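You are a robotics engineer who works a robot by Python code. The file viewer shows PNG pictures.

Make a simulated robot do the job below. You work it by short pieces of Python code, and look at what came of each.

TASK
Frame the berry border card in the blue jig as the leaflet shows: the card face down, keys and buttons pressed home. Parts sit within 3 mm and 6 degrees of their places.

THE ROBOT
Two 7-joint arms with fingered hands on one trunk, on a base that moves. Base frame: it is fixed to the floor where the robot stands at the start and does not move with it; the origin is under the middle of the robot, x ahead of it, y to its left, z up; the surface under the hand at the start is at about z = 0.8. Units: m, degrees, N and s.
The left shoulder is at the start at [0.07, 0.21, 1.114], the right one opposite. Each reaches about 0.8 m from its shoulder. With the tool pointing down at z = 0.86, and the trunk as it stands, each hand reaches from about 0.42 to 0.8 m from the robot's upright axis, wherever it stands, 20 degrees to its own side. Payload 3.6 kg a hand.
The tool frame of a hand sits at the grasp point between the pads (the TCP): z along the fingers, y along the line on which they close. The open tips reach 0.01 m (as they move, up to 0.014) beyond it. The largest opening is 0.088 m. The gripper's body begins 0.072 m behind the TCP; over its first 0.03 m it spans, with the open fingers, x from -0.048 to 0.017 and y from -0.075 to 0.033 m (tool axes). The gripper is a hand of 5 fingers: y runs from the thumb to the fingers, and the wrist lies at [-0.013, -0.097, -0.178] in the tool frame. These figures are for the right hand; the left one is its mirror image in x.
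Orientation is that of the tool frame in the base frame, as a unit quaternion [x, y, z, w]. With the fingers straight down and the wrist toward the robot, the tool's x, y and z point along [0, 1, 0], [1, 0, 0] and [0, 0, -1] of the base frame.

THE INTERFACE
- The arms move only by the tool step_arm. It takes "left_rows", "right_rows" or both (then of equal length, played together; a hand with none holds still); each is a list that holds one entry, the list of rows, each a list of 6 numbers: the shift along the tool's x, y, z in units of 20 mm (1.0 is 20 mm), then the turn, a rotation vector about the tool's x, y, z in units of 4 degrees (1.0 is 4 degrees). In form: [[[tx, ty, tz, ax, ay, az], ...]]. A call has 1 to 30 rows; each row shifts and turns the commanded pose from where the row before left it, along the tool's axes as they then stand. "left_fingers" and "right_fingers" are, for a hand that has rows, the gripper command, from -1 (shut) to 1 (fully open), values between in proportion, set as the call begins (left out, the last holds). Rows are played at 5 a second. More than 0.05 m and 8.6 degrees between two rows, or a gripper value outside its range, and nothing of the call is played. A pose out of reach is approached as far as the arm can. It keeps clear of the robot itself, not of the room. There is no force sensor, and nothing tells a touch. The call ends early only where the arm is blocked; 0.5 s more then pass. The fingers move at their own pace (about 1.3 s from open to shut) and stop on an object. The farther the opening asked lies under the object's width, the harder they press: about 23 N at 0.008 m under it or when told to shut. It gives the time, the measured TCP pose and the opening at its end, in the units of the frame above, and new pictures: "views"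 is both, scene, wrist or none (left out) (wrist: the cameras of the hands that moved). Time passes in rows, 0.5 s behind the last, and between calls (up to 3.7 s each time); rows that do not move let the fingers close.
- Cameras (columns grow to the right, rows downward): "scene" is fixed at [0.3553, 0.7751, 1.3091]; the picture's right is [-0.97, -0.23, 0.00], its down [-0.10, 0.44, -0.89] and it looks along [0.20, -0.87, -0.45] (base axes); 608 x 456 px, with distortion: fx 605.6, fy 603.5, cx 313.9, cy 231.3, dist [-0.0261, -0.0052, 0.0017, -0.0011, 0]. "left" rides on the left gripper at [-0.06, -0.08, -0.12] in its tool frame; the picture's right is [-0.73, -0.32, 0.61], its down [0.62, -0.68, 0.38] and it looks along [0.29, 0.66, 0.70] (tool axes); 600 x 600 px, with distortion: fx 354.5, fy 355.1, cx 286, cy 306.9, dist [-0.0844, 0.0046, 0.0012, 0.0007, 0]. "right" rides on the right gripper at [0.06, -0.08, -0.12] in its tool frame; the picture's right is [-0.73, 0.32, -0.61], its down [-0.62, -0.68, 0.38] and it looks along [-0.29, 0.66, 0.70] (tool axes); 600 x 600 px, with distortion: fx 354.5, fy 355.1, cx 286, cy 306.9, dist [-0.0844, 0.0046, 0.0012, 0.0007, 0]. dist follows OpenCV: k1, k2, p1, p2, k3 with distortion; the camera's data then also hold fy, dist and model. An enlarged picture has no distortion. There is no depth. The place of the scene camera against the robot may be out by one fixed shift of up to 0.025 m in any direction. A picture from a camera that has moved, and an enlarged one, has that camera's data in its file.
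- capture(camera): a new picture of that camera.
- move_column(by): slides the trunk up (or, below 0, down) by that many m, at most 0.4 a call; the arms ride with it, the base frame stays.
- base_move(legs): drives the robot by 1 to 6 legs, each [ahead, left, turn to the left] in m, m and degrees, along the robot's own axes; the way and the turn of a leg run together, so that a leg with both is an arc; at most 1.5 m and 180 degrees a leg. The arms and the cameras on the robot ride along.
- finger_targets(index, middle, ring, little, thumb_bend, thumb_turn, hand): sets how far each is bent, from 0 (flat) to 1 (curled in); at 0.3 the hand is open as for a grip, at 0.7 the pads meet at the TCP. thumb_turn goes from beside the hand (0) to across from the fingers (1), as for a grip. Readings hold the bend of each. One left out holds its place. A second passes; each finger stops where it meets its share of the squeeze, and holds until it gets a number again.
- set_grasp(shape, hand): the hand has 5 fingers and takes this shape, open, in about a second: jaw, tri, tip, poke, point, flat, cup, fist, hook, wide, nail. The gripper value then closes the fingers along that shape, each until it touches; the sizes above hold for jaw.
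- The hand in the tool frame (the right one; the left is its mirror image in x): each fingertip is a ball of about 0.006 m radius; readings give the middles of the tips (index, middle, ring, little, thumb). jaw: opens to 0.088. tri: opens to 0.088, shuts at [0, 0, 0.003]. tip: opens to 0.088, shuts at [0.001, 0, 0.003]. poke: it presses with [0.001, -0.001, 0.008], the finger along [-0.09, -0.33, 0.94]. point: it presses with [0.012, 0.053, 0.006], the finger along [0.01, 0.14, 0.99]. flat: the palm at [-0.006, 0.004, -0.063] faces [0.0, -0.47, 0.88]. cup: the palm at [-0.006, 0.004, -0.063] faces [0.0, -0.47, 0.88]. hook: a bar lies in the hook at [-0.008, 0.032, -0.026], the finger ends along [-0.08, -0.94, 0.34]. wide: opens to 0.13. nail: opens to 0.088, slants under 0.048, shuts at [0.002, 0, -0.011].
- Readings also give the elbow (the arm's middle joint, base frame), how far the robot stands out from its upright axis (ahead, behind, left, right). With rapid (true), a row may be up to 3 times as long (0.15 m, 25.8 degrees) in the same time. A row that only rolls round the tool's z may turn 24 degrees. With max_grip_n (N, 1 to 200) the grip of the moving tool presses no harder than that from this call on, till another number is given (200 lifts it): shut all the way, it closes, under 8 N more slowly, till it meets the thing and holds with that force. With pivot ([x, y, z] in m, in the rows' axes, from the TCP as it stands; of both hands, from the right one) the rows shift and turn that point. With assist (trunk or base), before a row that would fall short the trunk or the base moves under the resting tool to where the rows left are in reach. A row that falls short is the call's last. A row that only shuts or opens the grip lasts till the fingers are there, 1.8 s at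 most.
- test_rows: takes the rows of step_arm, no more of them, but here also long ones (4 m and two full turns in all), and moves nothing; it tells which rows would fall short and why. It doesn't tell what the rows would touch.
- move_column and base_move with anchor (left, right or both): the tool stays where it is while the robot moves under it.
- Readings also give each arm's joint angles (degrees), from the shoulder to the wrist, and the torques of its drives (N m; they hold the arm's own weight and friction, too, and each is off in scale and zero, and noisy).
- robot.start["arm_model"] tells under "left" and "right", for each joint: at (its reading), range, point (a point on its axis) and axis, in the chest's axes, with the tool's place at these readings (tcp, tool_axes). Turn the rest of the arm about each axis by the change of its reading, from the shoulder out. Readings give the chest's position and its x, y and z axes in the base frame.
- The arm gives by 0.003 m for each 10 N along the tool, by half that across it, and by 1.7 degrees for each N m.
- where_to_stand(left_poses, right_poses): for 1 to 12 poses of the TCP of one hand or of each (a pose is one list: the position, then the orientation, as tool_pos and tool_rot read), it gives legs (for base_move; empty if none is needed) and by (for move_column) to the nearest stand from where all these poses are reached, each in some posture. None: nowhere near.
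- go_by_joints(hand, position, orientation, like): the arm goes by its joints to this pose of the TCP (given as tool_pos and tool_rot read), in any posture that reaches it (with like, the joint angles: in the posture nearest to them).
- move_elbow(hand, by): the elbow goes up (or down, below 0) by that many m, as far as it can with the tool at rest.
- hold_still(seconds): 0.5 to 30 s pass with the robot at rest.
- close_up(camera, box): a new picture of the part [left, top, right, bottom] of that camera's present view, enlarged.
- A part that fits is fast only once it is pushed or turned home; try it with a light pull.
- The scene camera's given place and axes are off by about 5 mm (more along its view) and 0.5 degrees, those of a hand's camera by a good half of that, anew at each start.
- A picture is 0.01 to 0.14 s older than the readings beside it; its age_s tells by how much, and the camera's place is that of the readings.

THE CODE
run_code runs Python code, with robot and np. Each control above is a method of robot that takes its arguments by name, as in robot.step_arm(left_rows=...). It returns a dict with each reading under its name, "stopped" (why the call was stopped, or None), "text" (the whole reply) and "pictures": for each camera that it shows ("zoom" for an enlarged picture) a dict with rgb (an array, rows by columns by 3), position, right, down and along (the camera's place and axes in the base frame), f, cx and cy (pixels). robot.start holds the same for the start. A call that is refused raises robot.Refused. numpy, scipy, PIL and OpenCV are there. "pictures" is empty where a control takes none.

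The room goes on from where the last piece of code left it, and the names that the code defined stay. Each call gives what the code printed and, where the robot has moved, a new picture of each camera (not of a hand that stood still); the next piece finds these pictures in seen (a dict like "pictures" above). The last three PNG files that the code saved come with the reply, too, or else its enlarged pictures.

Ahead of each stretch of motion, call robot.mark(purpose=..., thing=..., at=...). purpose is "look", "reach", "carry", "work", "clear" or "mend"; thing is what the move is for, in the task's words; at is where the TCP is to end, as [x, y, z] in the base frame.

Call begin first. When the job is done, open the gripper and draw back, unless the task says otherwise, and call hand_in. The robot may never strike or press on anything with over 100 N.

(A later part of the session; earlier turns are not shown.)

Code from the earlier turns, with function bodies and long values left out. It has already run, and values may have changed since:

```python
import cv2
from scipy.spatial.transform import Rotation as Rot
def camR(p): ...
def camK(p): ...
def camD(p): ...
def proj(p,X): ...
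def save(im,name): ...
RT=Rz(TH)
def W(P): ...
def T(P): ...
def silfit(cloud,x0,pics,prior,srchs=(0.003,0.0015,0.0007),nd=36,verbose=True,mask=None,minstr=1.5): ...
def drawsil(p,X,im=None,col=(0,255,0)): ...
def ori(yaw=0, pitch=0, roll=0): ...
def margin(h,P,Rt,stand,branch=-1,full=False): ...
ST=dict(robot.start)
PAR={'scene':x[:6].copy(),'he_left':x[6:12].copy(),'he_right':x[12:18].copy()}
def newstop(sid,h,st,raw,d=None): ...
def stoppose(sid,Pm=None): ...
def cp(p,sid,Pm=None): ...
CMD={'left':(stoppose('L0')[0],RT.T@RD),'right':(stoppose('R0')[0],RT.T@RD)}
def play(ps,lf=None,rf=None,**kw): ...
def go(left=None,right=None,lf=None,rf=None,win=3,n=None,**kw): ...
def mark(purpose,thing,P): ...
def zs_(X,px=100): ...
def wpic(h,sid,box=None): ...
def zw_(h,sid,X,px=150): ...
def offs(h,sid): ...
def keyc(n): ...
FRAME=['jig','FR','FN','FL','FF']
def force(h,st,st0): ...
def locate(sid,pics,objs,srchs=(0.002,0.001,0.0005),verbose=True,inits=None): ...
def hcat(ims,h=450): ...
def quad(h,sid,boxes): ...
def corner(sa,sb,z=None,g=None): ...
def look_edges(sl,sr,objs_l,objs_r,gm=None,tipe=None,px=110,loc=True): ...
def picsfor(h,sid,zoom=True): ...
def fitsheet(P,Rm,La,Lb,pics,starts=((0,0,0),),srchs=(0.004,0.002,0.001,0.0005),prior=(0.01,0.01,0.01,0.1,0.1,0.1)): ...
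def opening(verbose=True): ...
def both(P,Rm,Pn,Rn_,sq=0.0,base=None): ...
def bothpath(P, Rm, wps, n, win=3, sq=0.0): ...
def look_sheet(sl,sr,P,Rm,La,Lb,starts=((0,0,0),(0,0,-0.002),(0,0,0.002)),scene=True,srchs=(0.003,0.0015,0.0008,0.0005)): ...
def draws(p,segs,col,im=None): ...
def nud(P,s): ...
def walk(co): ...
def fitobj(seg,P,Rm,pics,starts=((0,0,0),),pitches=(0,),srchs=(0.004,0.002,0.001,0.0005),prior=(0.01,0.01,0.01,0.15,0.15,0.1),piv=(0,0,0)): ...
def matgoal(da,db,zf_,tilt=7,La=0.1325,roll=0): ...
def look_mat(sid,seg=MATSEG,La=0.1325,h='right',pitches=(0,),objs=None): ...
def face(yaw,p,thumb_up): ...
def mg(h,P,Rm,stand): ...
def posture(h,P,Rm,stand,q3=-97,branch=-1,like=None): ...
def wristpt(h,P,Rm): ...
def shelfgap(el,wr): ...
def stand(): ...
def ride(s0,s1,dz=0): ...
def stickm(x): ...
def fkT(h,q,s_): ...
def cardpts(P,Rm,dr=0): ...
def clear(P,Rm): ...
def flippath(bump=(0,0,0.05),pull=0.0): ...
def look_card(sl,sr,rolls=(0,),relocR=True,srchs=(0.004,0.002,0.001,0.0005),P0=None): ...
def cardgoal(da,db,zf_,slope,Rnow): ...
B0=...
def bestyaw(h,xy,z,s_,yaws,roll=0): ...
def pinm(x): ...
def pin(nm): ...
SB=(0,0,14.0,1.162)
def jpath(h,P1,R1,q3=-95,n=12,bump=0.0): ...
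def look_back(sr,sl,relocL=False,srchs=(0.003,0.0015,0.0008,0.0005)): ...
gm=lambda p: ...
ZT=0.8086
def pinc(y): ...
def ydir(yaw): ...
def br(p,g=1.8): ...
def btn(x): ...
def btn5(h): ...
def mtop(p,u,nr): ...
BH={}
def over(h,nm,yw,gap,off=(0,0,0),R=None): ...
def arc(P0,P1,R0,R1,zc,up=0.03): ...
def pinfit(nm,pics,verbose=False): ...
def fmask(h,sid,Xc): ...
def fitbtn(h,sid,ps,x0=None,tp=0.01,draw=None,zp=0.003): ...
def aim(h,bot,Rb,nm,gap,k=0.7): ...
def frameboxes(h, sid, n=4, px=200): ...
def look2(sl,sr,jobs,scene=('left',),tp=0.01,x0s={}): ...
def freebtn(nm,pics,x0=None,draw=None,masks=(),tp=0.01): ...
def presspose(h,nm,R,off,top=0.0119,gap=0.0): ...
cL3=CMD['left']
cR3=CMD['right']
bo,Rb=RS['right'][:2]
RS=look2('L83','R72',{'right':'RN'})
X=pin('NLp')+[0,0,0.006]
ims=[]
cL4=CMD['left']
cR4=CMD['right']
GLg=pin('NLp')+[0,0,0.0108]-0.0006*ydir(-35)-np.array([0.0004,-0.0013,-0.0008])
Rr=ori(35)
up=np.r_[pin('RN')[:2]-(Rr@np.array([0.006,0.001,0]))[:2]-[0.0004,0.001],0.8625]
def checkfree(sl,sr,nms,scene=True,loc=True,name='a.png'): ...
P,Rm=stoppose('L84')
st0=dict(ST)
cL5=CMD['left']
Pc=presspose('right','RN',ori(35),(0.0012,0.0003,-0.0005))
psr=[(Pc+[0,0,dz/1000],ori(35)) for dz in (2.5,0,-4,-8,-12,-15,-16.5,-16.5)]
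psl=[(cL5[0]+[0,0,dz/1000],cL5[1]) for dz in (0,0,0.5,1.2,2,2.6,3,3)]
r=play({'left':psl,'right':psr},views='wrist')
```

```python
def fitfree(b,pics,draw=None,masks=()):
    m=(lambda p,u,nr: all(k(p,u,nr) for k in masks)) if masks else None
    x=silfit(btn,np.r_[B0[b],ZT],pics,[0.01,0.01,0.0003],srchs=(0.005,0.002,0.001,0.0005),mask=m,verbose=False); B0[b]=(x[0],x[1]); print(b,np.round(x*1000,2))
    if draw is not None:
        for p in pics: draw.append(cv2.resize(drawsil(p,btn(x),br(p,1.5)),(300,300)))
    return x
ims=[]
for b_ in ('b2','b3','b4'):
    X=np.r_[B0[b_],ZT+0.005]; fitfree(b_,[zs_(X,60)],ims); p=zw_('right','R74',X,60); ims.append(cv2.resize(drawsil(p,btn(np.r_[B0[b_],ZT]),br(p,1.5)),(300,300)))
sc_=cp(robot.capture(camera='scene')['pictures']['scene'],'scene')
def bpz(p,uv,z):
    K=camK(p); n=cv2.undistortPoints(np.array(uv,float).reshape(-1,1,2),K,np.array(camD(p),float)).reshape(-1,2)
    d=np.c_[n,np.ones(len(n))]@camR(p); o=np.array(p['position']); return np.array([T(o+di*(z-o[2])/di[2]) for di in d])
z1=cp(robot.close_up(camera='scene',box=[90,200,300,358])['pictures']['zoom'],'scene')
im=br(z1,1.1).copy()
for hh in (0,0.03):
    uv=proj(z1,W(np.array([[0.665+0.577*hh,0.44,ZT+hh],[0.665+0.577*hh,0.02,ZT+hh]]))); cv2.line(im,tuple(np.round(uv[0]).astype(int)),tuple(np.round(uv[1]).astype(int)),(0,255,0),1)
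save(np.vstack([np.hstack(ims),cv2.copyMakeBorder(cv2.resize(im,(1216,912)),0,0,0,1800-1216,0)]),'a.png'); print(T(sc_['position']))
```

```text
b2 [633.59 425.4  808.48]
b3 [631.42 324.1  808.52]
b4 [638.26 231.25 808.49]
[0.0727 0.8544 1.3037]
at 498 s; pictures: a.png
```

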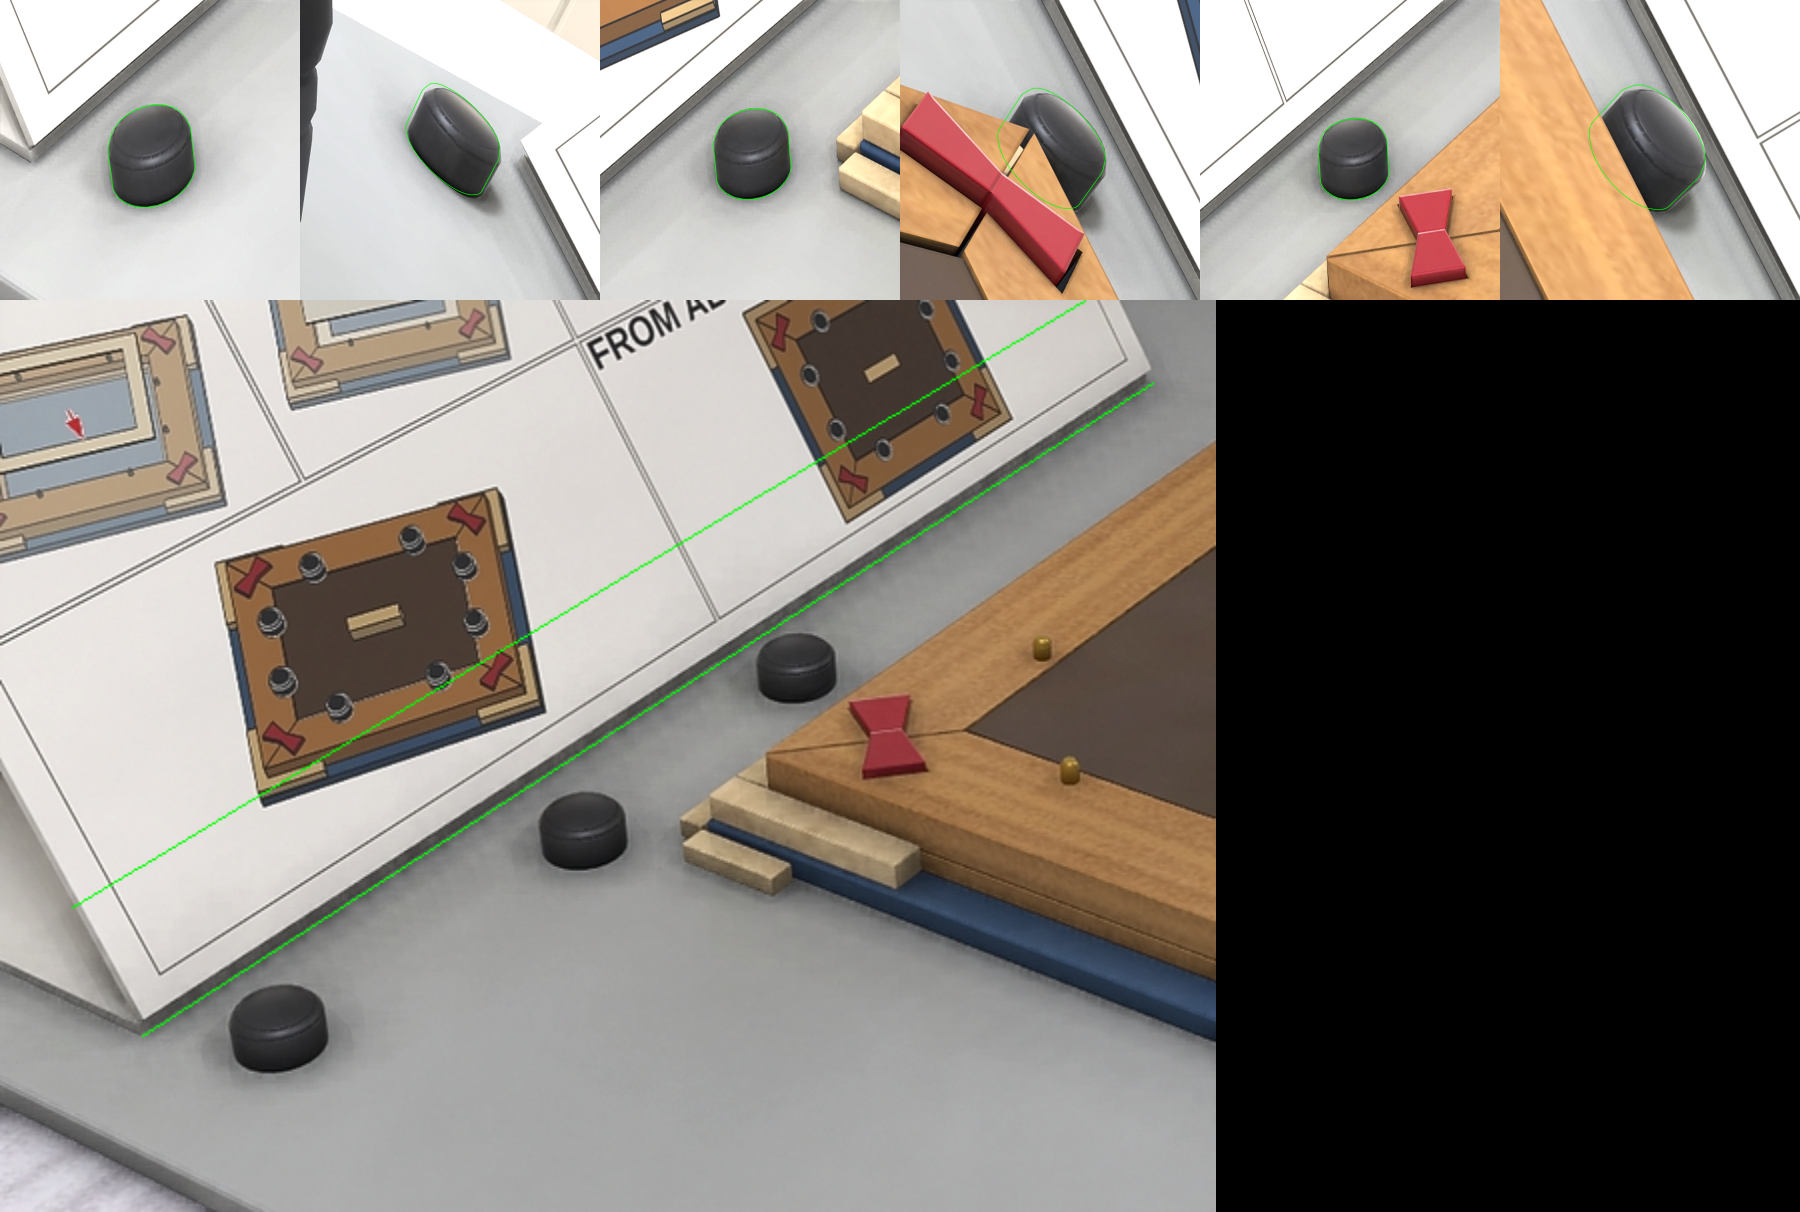

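```python
def ray(p,uv):
    K=camK(p); n=cv2.undistortPoints(np.array(uv,float).reshape(-1,1,2),K,np.array(camD(p),float)).reshape(2)
    d=np.r_[n,1]@camR(p); return T(p['position']),RT.T@d/np.linalg.norm(d)
def tri2(rs):
    A=sum(np.eye(3)-np.outer(d,d) for o,d in rs); b=sum((np.eye(3)-np.outer(d,d))@o for o,d in rs); X=np.linalg.solve(A,b)
    return X,[round(float(np.linalg.norm(np.cross(X-o,d))*1000),2) for o,d in rs]
pb2=zw_('right','R74',np.r_[0.634,0.424,ZT+0.005],60)
print(tri2([ray(z1,(71.5,359)),ray(zw_('right','R74',np.r_[B0['b2'],ZT+0.005],60),(442,292))]))
pL=wpic('left','L85'); pR=wpic('right','R74')
print(tri2([ray(z1,(575.5,35.5)),ray(pL,(228,144))]))
print(tri2([ray(sc_,(219,63)),ray(pL,(20,34))]))
zl=wpic('left','L85',[190,0,390,200]); zr=wpic('right','R74',[0,0,220,220]); zsn=zs_(CMD['left'][0]+[0,0,0.035],110)
save(hcat([br(zl,2),br(zr,1.7),br(zsn,1.7)],560),'a.png')
```

```text
(array([0.6636, 0.44  , 0.8132]), [0.05, 0.05])
(array([0.6638, 0.0214, 0.8147]), [1.13, 1.13])
(array([ 0.8572, -0.0165,  1.0475]), [15.94, 15.94])
at 498 s; pictures: a.png
```

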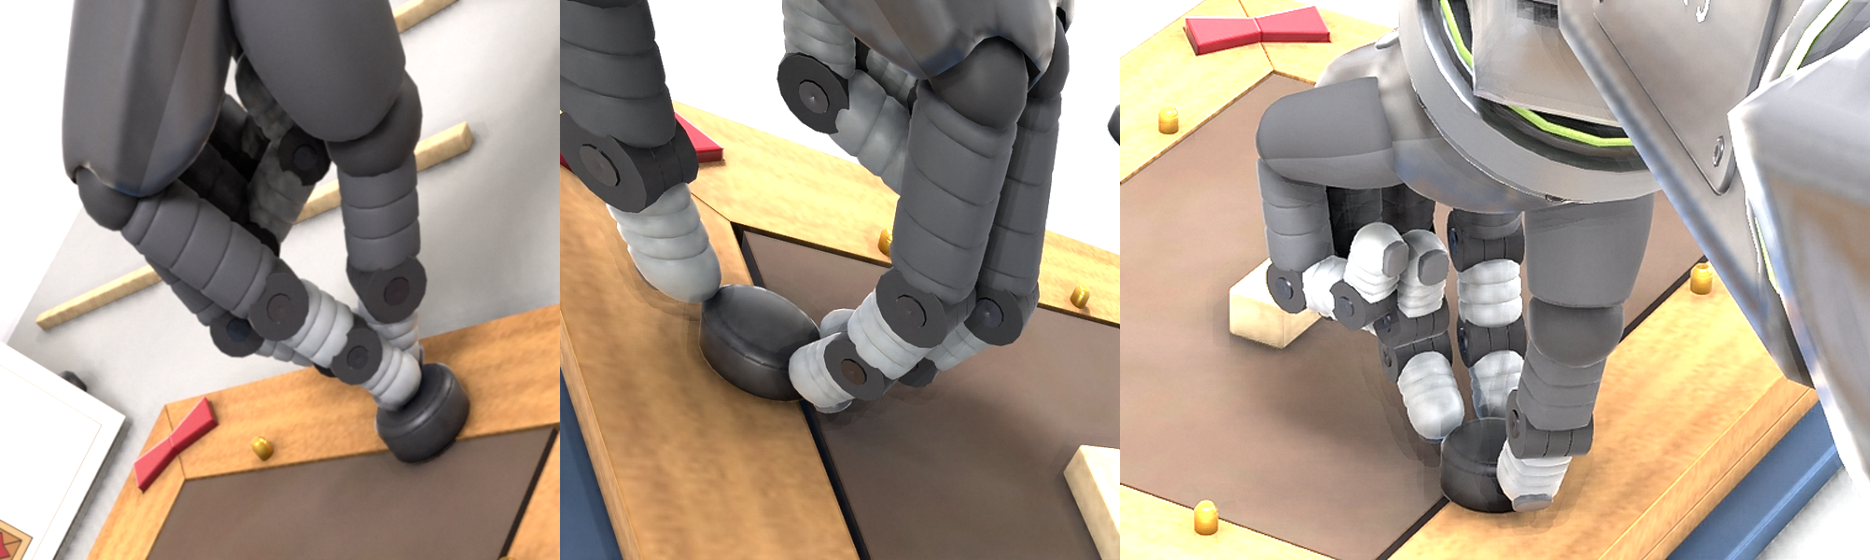

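```python
o,dv=ray(sc_,(219,63)); X=o+dv*(0.021-o[1])/dv[1]; print('top right',X,(X[0]-0.6636)/(X[2]-0.8132))
o,dv=ray(sc_,(3,123)); X=o+dv*(0.44-o[1])/dv[1]; print('top left',X,(X[0]-0.6636)/(X[2]-0.8132))
def intool(p,uv,sid,x):
    P,Rm=stoppose(sid); o,dv=ray(p,uv); o=Rm.T@(o-P); dv=Rm.T@dv; return np.round((o+dv*(x-o[0])/dv[0])*1000,1)
k=600/560
for nm,uv,x in (('iDIP',(292,371),-0.0135),('iPIP',(348,306),-0.014),('mPIP',(427,313),0.001),('iMCP',(435,75),-0.009),('thIP',(40,158),-0.009)): print(nm,intool(zr,np.array(uv)*k,'L85',x))
k2=456/560
for nm,uv,x in (('lPIP',(165,287),0.042),('lDIP',(228,306),0.039),('rDIP',(268,325),0.029),('lMCP',(150,130),0.045)): print(nm,intool(zsn,np.array(uv)*k2,'L85',x))
for nm,uv,x in (('iDIP',(357,358),0.013),('iPIP',(280,307),0.014),('iMCP',(105,200),0.009),('rPIP',(230,330),-0.014)): print('R',nm,intool(zl,np.array(uv)*k,'R74',x))
```

```text
top right [0.8123 0.021  1.0732] 0.5722009019333083
top left [0.8156 0.44   1.0721] 0.5869248436648161
iDIP [-13.5  19.6  -6.8]
iPIP [-14.   25.1 -27.4]
mPIP [  1.   36.8 -25.6]
iMCP [ -9.   25.7 -67.2]
thIP [ -9.  -23.2 -15.9]
lPIP [ 42.   11.7 -35.9]
lDIP [ 39.  -13.3 -44.6]
rDIP [ 29.  -10.4 -36.3]
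lMCP [ 45.   12.4 -72.2]
R iDIP [ 13.    4.  -10.7]
R iPIP [ 14.   10.8 -30.7]
R iMCP [  9.   27.1 -65.9]
R rPIP [-14.   30.6 -21.3]
at 498 s; pictures: none, as the robot has not moved
```

```python
for h,items in (('left',['b2','b3','b4','LN','LF','FLp']),('right',['b5','b7','b8','RF','NRp','FRp'])):
    for it in items:
        P=np.r_[B0[it],0.819] if it in B0 else pin(it)+[0,0,0.008]
        print(h,it,{yw:int(min(margin(h,P+[0,0,dz],ori(yw),SB) for dz in (0,0.05))) for yw in ((-50,-35,-20,-10,0,15) if h=='left' else (-15,0,15,25,35,50,65))})
```

```text
left b2 {-50: -99, -35: -99, -20: -99, -10: 6, 0: 18, 15: 26}
left b3 {-50: -99, -35: 13, -20: 30, -10: 36, 0: 39, 15: 36}
left b4 {-50: -99, -35: 25, -20: 36, -10: 40, 0: 37, 15: 32}
left LN {-50: 39, -35: 36, -20: 31, -10: 29, 0: 27, 15: 20}
left LF {-50: 39, -35: 42, -20: 39, -10: 37, 0: 32, 15: 24}
left FLp {-50: 40, -35: 41, -20: 39, -10: 37, 0: 33, 15: 25}
right b5 {-15: 7, 0: 13, 15: 14, 25: 16, 35: 18, 50: 22, 65: 27}
right b7 {-15: 1, 0: 1, 15: 1, 25: 1, 35: 3, 50: 7, 65: 11}
right b8 {-15: 23, 0: 29, 15: 30, 25: 27, 35: 22, 50: 0, 65: -99}
right RF {-15: 13, 0: 15, 15: 21, 25: 24, 35: 29, 50: 36, 65: 41}
right NRp {-15: 12, 0: 12, 15: 15, 25: 17, 35: 21, 50: 24, 65: 26}
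right FRp {-15: 14, 0: 19, 15: 24, 25: 28, 35: 31, 50: 38, 65: 40}
at 498 s; pictures: none, as the robot has not moved
```

```python
cL=CMD['left']; cR=CMD['right']
mark('clear','buttons',cL[0]+[0,0,0.018])
r=play({'left':[(cL[0]+[0,0,dz/1000],cL[1]) for dz in (2,9,18)],'right':[(cR[0]+[0,0,dz/1000],cR[1]) for dz in (8,18,26)]},lf=0.027)
HL=np.r_[B0['b2'],0.856]-0.002*ydir(5); HR=np.r_[B0['b5'],0.856]
mark('reach','buttons',HL)
def trans(P0,R0,P1,R1,zc,v=32):
    d=P1-P0; d[2]=0; L=np.linalg.norm(d); u=d/L; rv=Rot.from_matrix(R1@R0.T).as_rotvec(); Rt=lambda t: Rot.from_rotvec(rv*t).as_matrix()@R0
    return [(np.r_[P0[:2]+u[:2]*0.02,zc-0.002],Rt(0.02/L),20,7),(np.r_[P1[:2]-u[:2]*0.025,zc],Rt(1-0.025/L),v,7),(np.r_[P1[:2]-u[:2]*0.004,max(zc-0.01,P1[2]+0.008)],R1,18,7),(P1,R1,10)]
r=go(left=trans(*CMD['left'],HL,ori(5),0.882),right=trans(*CMD['right'],HR,ori(35),0.882),rf=0.029,views='wrist')
newstop('L86','left',ST,r['pictures']['left']); newstop('R75','right',ST,r['pictures']['right'])
```

```text
left cmd [418.2 218.4 867.2] d [ 1.1  0.2 -0. ] dr [-0.16  0.02 -0.27] w 27.5 q [ 72  55 -91 119  59 -46  24]
right cmd [462.6  68.2 865.6] d [ 0.8  0.4 -0.2] dr [0.32 0.26 0.21] w 0.0 q [  92   34 -115  120   38  -59   85]
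left cmd [631.6 425.2 856. ] d [ 0.3 -1.  -1.4] dr [-0.16 -0.03 -0.5 ] w 27.5 q [ 75  31 -85  48  76 -42  12]
right cmd [ 492. -111.  856.] d [ 1.1  0.6 -1.9] dr [0.29 0.15 0.21] w 29.0 q [  96   68 -124  125   40  -40   61]
at 504 s; pictures: scene, right, left
```

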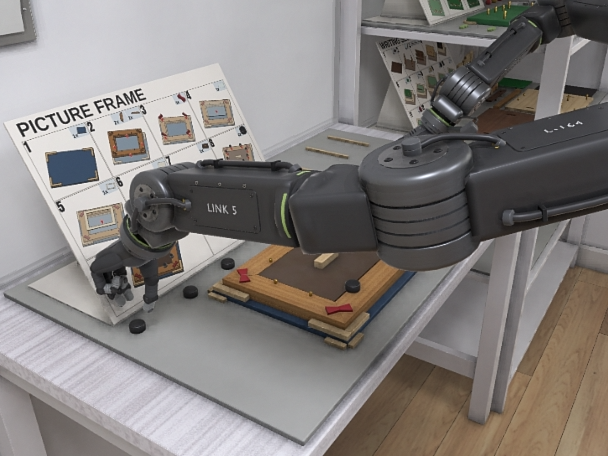

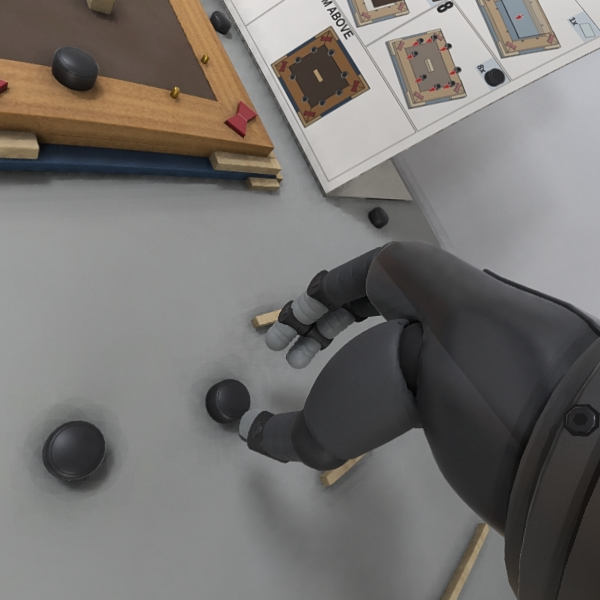

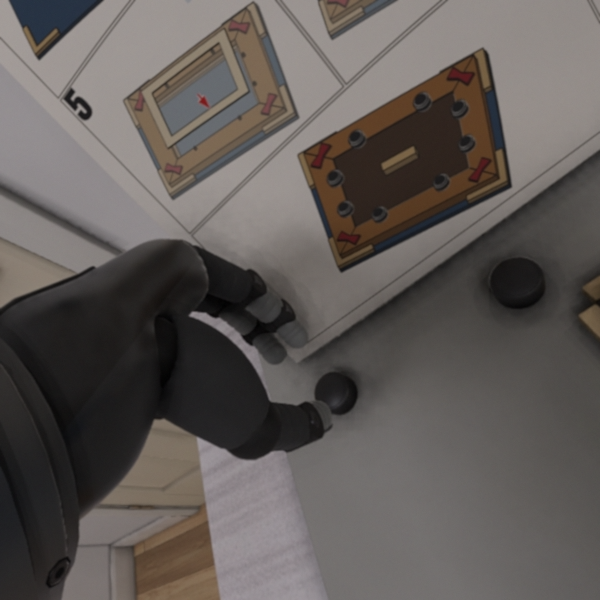

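```python
def locbtn(h,sid,bs,px=100):
    # stop position from buttons whose places are known
    rs=[]
    for b_ in bs:
        X=np.r_[B0[b_],ZT+0.005]; p=zw_(h,sid,X,px); m=fmask(h,sid,X)
        x=silfit(btn,np.r_[B0[b_],ZT],[p],[0.01,0.01,0.00001],srchs=(0.004,0.002,0.001,0.0005),mask=m,verbose=False,nd=48)
        o=T(p['position']); dv=x+[0,0,0.0056]-o; rs.append((np.r_[B0[b_],ZT+0.0056],-dv/np.linalg.norm(dv))); print(b_,'seen-known',np.round((x[:2]-B0[b_])*1000,2))
    Xc,e=tri2(rs); PAR[sid][:3]+=Xc-o; print('shift',np.round((Xc-o)*1000,2),e); offs(h,sid)
locbtn('left','L86',['b2','b3'])
locate('R75',quad('right','R75',frameboxes('right','R75',3)),FRAME)
ims=[]
for b_ in ('b5','b7','b8'):
    X=np.r_[B0[b_],ZT+0.005]; fitfree(b_,[zw_('right','R75',X,100 if b_!='b8' else 60)],ims,[fmask('right','R75',X)])
X=np.r_[B0['b2'],ZT+0.005]; p=zw_('left','L86',X,100); ims.append(cv2.resize(drawsil(p,btn(np.r_[B0['b2'],ZT]),br(p,1.8)),(300,300)))
o=checkfree('L86','R75',{'RN':['right'],'NLp':['scene']},loc=False,name='b.png')
save(np.hstack(ims+[cv2.resize(br(zs_(np.r_[B0['b2'],ZT+0.04],100),1.4),(400,300))]),'a.png')
```

```text
b2 seen-known [0.4  0.76]
b3 seen-known [0.47 0.72]
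shift [-0.4  -0.73 -0.08] [0.03, 0.03]
L86 true-cmd [-0.15 -1.77 -1.48] [-0.16 -0.03 -0.5 ]
R75 scores [133, 140, 31, 120] true-cmd [ 1.43  0.17 -1.45] [0.33 0.26 0.22] true-read [ 0.31 -0.46  0.45]
b5 [ 491.79 -110.97  807.74]
b7 [ 419.26 -103.6   808.62]
b8 [742.17  -4.42 806.31]
sil [462.    75.94 834.07   0.03  -1.88] n [72] med 0.05 mm inl 0.94
RN bottom-pinbase [ 0.64  0.37 -0.58] tilt [ 0.  -1.1]
sil [421.49 212.5  831.01  -0.98  -1.29] n [72] med 0.06 mm inl 0.99
NLp bottom-pinbase [ 2.46 -4.35 -3.64] tilt [-0.6 -0.7]
at 504 s; pictures: b.png, a.png
```

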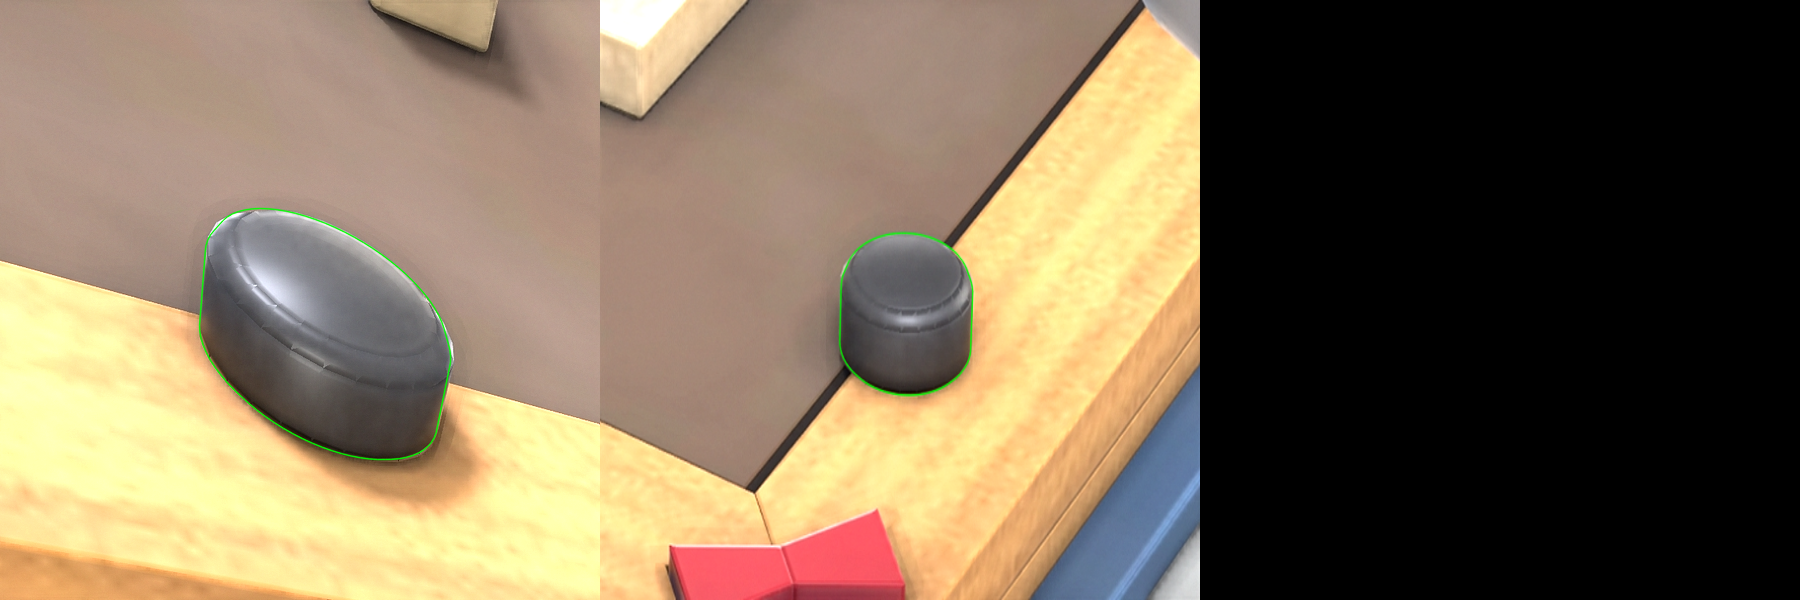

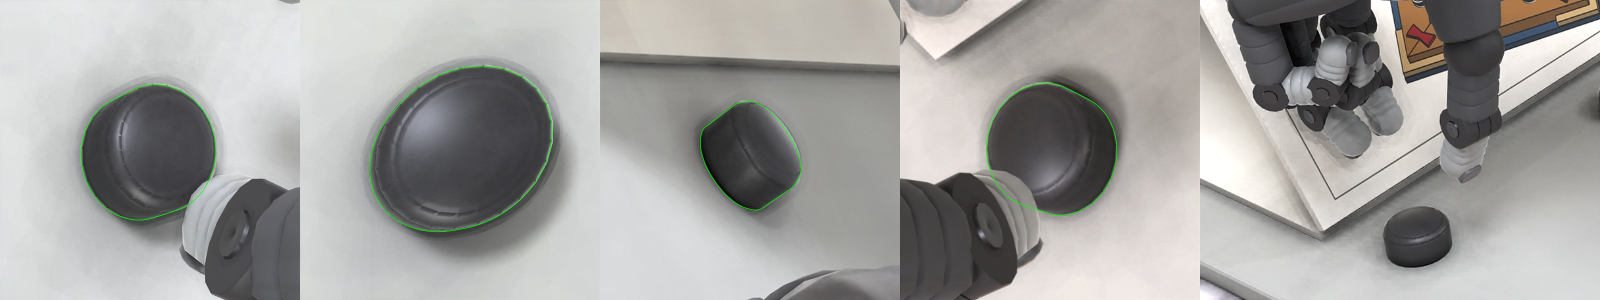

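```python
def fitfree(b,pics,draw=None,masks=()):
    m=(lambda p,u,nr: all(k(p,u,nr) for k in masks)) if masks else None
    x=silfit(lambda y: btn(np.r_[y,ZT]),np.array(B0[b]),pics,[0.01,0.01],srchs=(0.004,0.002,0.001,0.0005),mask=m,verbose=False,nd=48); B0[b]=(x[0],x[1]); print(b,np.round(x*1000,2))
    if draw is not None:
        for p in pics: draw.append(cv2.resize(drawsil(p,btn(np.r_[x,ZT]),br(p,1.5)),(450,450)))
    return x
for b_ in ('b5','b7','b8'):
    X=np.r_[B0[b_],ZT+0.005]; fitfree(b_,[zw_('right','R75',X,100 if b_!='b8' else 60)],None,[fmask('right','R75',X)])
def toff(h,sid): return stoppose(sid)[0]-CMD[h][0]
ZG=0.8189
PL=np.r_[B0['b2'],ZG]-0.001*ydir(5)-toff('left','L86'); PR=np.r_[B0['b5'],ZG]-0.0003*ydir(35)-toff('right','R75')
mark('reach','buttons',PL)
r=go(left=[(PL+[0,0,0.018],ori(5),10),(PL,ori(5),6)],right=[(PR+[0,0,0.018],ori(35),10),(PR,ori(35),6)],win=2,views='wrist')
newstop('L87','left',ST,r['pictures']['left']); newstop('R76','right',ST,r['pictures']['right'])
locbtn('left','L87',['b2','b3']); locbtn('right','R76',['b5','b7'])
locate('R76',quad('right','R76',frameboxes('right','R76',3)),FRAME)
ims=[]
for h,sid,b_ in (('left','L87','b2'),('right','R76','b5')):
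    X=np.r_[B0[b_],ZT+0.005]; p=zw_(h,sid,X,140); keep=B0[b_]; x=fitfree(b_,[p],ims,[fmask(h,sid,X)]); B0[b_]=keep
    P,Rm=stoppose(sid); print(h,'button in tool',np.round(Rm.T@(np.r_[x,ZT]-P)*1000,2),np.round(np.array(ST[h+'_fingertips'])[[0,1,4]]*1000,1).tolist())
save(hcat(ims+[br(zs_(np.r_[B0['b2'],ZT+0.02],100),1.4)],540),'a.png')
```

```text
b5 [ 491.32 -110.98]
b7 [ 419.25 -103.57]
b8 [737.64  -5.67]
left cmd [632.7 427.1 820.4] d [ 1.4 -2.6 -1.1] dr [-0.12 -0.19 -0.43] w 26.8 q [ 71  28 -84  41  77 -39   6]
right cmd [ 489.6 -111.3  820.4] d [ 1.   0.1 -1.3] dr [0.29 0.15 0.21] w 29.0 q [  89   66 -123  122   32  -38   66]
b2 seen-known [ 0.6  -0.91]
b3 seen-known [ 0.48 -0.44]
shift [-0.9  0.6  0.6] [0.06, 0.06]
L87 true-cmd [ 0.55 -2.   -0.48] [-0.12 -0.19 -0.43]
b5 seen-known [-0.47  0.26]
b7 seen-known [-0.33  0.17]
shift [ 0.27 -0.21  0.26] [0.03, 0.03]
R76 true-cmd [ 1.31 -0.11 -0.99] [0.29 0.15 0.21]
R76 scores [126, 127, 42, 115] true-cmd [ 1.27  0.11 -1.14] [0.38 0.2  0.2 ] true-read [ 0.24 -0.    0.12]
b2 [633.64 425.29]
left button in tool [ 0.21  0.33 11.3 ] [[-6.8, 18.6, 4.9], [8.3, 17.2, 3.3], [-0.2, -20.1, 1.2]]
b5 [ 491.18 -110.7 ]
right button in tool [ 0.19  0.52 10.62] [[7.5, 19.9, 2.9], [-7.0, 19.5, 3.2], [0.6, -21.7, 2.1]]
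at 506 s; pictures: scene, right, left, a.png
```

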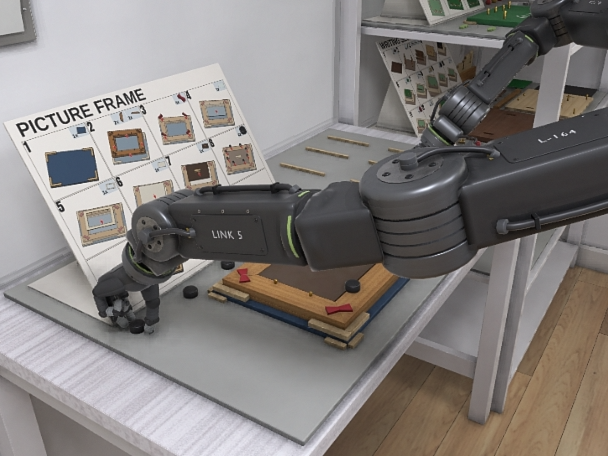

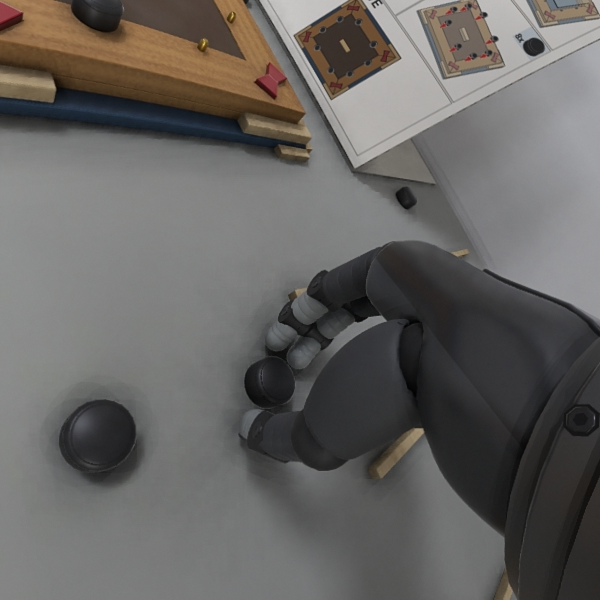

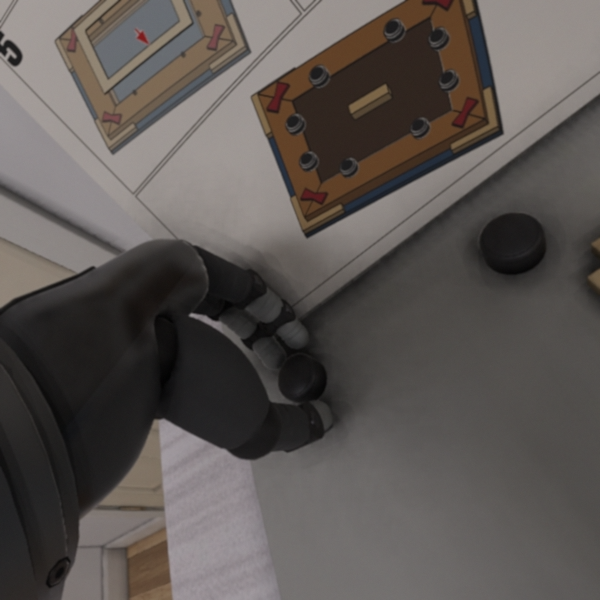

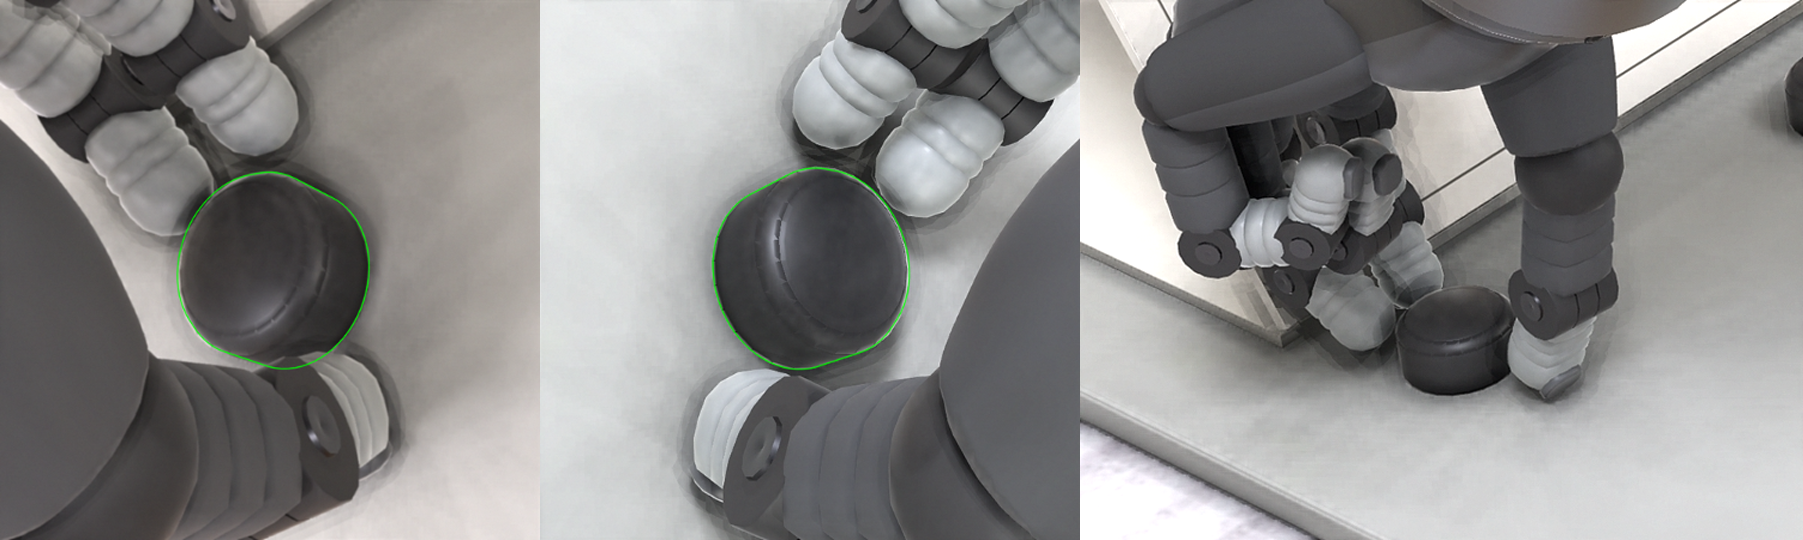

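```python
gl=(CMD['left'][0]-[0,0,0.0009],CMD['left'][1]); gr=(CMD['right'][0]-[0,0,0.0003],CMD['right'][1])
r=play({'left':[gl]*3,'right':[gr]*3},lf=0.0145,rf=0.0145,views='wrist')
newstop('L88','left',ST,r['pictures']['left'],PAR['L87'].copy()); newstop('R77','right',ST,r['pictures']['right'],PAR['R76'].copy())
def gripcheck(jobs):
    ims=[]
    for h,sid,b_ in jobs:
        X=np.r_[B0[b_],ZT+0.005]; p=zw_(h,sid,X,130); keep=B0[b_]; x=fitfree(b_,[p],ims,[fmask(h,sid,X)]); B0[b_]=keep
        P,Rm=stoppose(sid); BH[h]=Rm.T@(np.r_[x,ZT]-P); print(h,'button in tool',np.round(BH[h]*1000,2),np.round(np.array(ST[h+'_fingertips'])[[0,1,4]]*1000,1).tolist())
    return ims
ims=gripcheck((('left','L88','b2'),('right','R77','b5')))
save(hcat(ims+[br(zs_(np.r_[B0['b2'],ZT+0.01],70),1.4)],540),'a.png')
```

```text
left cmd [632.7 427.1 819.5] d [ 1.6 -1.4 -1.7] dr [-0.16 -0.03 -0.5 ] w 16.5 q [ 71  28 -84  41  77 -39   6]
right cmd [ 489.6 -111.3  820.1] d [ 0.4  0.3 -1.2] dr [0.29 0.15 0.21] w 15.3 q [  89   66 -123  122   31  -38   66]
b2 [632.97 426.82]
left button in tool [ 0.6  -0.38  9.8 ] [[-6.3, 11.3, 3.0], [7.7, 12.9, 3.0], [-0.2, -14.7, 1.3]]
b5 [ 490.31 -111.28]
right button in tool [-0.3  -0.16 10.41] [[7.1, 13.6, 2.9], [-8.1, 12.5, 2.7], [-0.1, -14.4, 2.2]]
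at 507 s; pictures: scene, right, left, a.png
```

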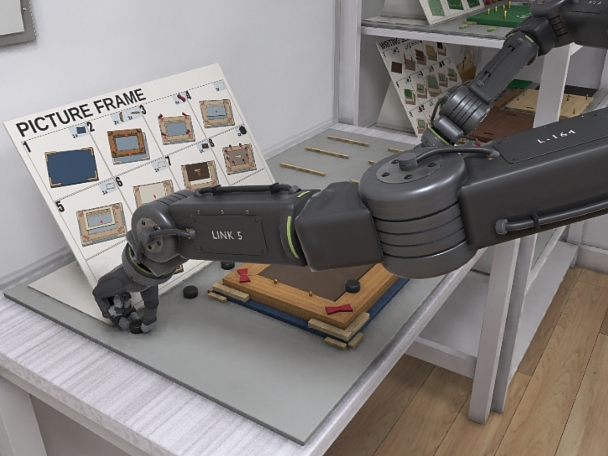

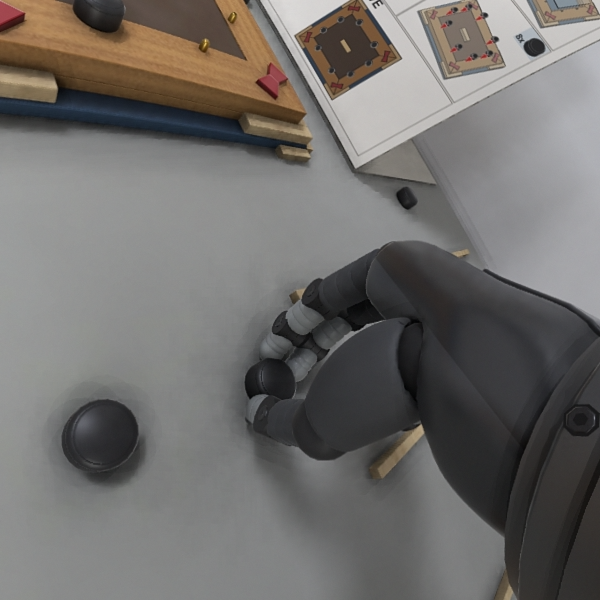

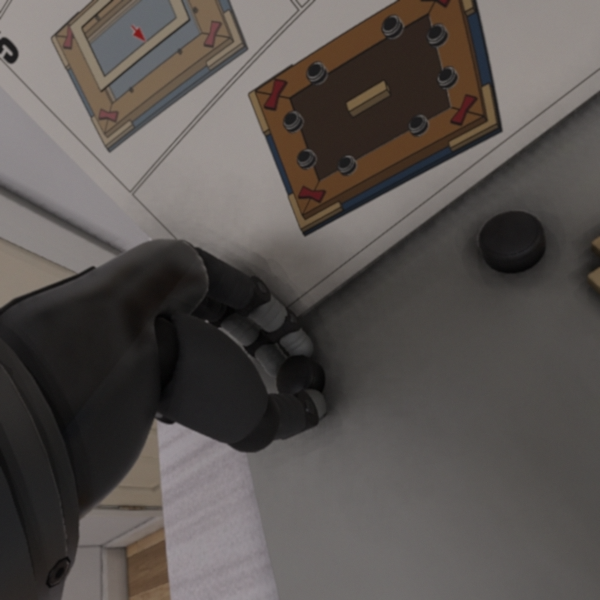

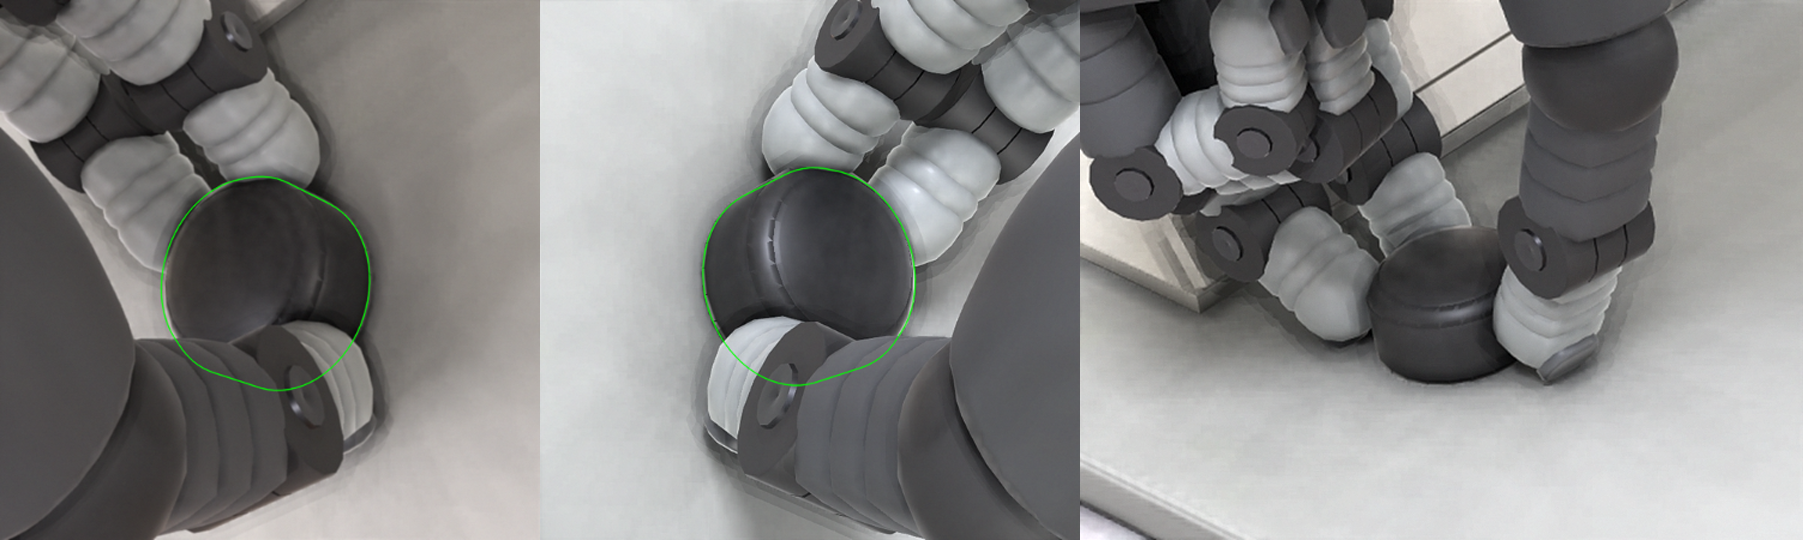

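```python
def carry(h,nm,yw,off,zc=0.884,gap=0.003):
    P0,R0=CMD[h]; R1=ori(yw); P1=over(h,nm,yw,gap,off)
    d=P1-P0; d[2]=0; L=np.linalg.norm(d); u=d/L; rv=Rot.from_matrix(R1@R0.T).as_rotvec(); Rt=lambda t: Rot.from_rotvec(rv*t).as_matrix()@R0
    return [(P0+[0,0,0.012],R0,8),(np.r_[P0[:2]+u[:2]*0.003,P0[2]+0.036],R0,16),(np.r_[P0[:2]+u[:2]*0.022,zc],Rt(0.1),22,7),(np.r_[P1[:2]-u[:2]*0.02,zc],Rt(0.95),30,7),(np.r_[P1[:2],zc-0.008],R1,14,7),(P1+[0,0,0.008],R1,9),(P1,R1,5)]
wl=carry('left','LN',-35,(0.0005,-0.001,-0.0012)); wr=carry('right','RF',35,(0.0006,0.0007,-0.0005))
mark('carry','buttons',wl[-1][0])
r=go(left=wl,right=wr,views='wrist')
newstop('L89','left',ST,r['pictures']['left']); newstop('R78','right',ST,r['pictures']['right'])
RS=look2('L89','R78',{'left':'LN','right':'RF'})
```

```text
left cmd [459.7 263.2 854.9] d [ 1.1 -0.7 -0.7] dr [-0.34 -0.12 -0.16] w 15.7 q [ 71  54 -89 106  70 -42   8]
right cmd [520.9  75.4 854.9] d [1.6 1.7 0.4] dr [0.21 0.29 0.21] w 15.2 q [  90   32 -114  106   43  -51   76]
L89 scores [291, 290, 291, 215] true-cmd [ 0.87 -0.85 -0.87] [-0.19  0.03 -0.11] true-read [-0.27 -0.18 -0.13]
R78 scores [173, 172, 173, 97] true-cmd [1.17 1.11 0.12] [0.26 0.23 0.24] true-read [-0.44 -0.54 -0.32]
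sil [460.68 263.24 843.68  -2.11  11.54] n [34, 37] med 0.07 mm inl 0.90
left bottom [460.03 263.12 843.71] tilt [-1.2  6.6] in tool [ 0.3  -0.92 10.36] axis in tool [4.6 4.8]
    LN bottom-pinbase [-0.24  0.17  9.07] tips [[-6.3, 11.3, 3.0], [7.7, 12.9, 3.0], [0.1, -14.9, 1.5]]
sil [522.49  76.07 843.56 -10.79   1.13] n [39, 58] med 0.08 mm inl 0.93
right bottom [522.42  75.46 843.6 ] tilt [-6.2  0.6] in tool [-1.1  -0.31 11.37] axis in tool [5.  4.1]
    RF bottom-pinbase [ 0.86 -0.28  8.95] tips [[7.1, 13.6, 2.9], [-7.3, 13.0, 3.3], [-0.1, -14.4, 2.2]]
at 513 s; pictures: scene, right, left, a.png
```

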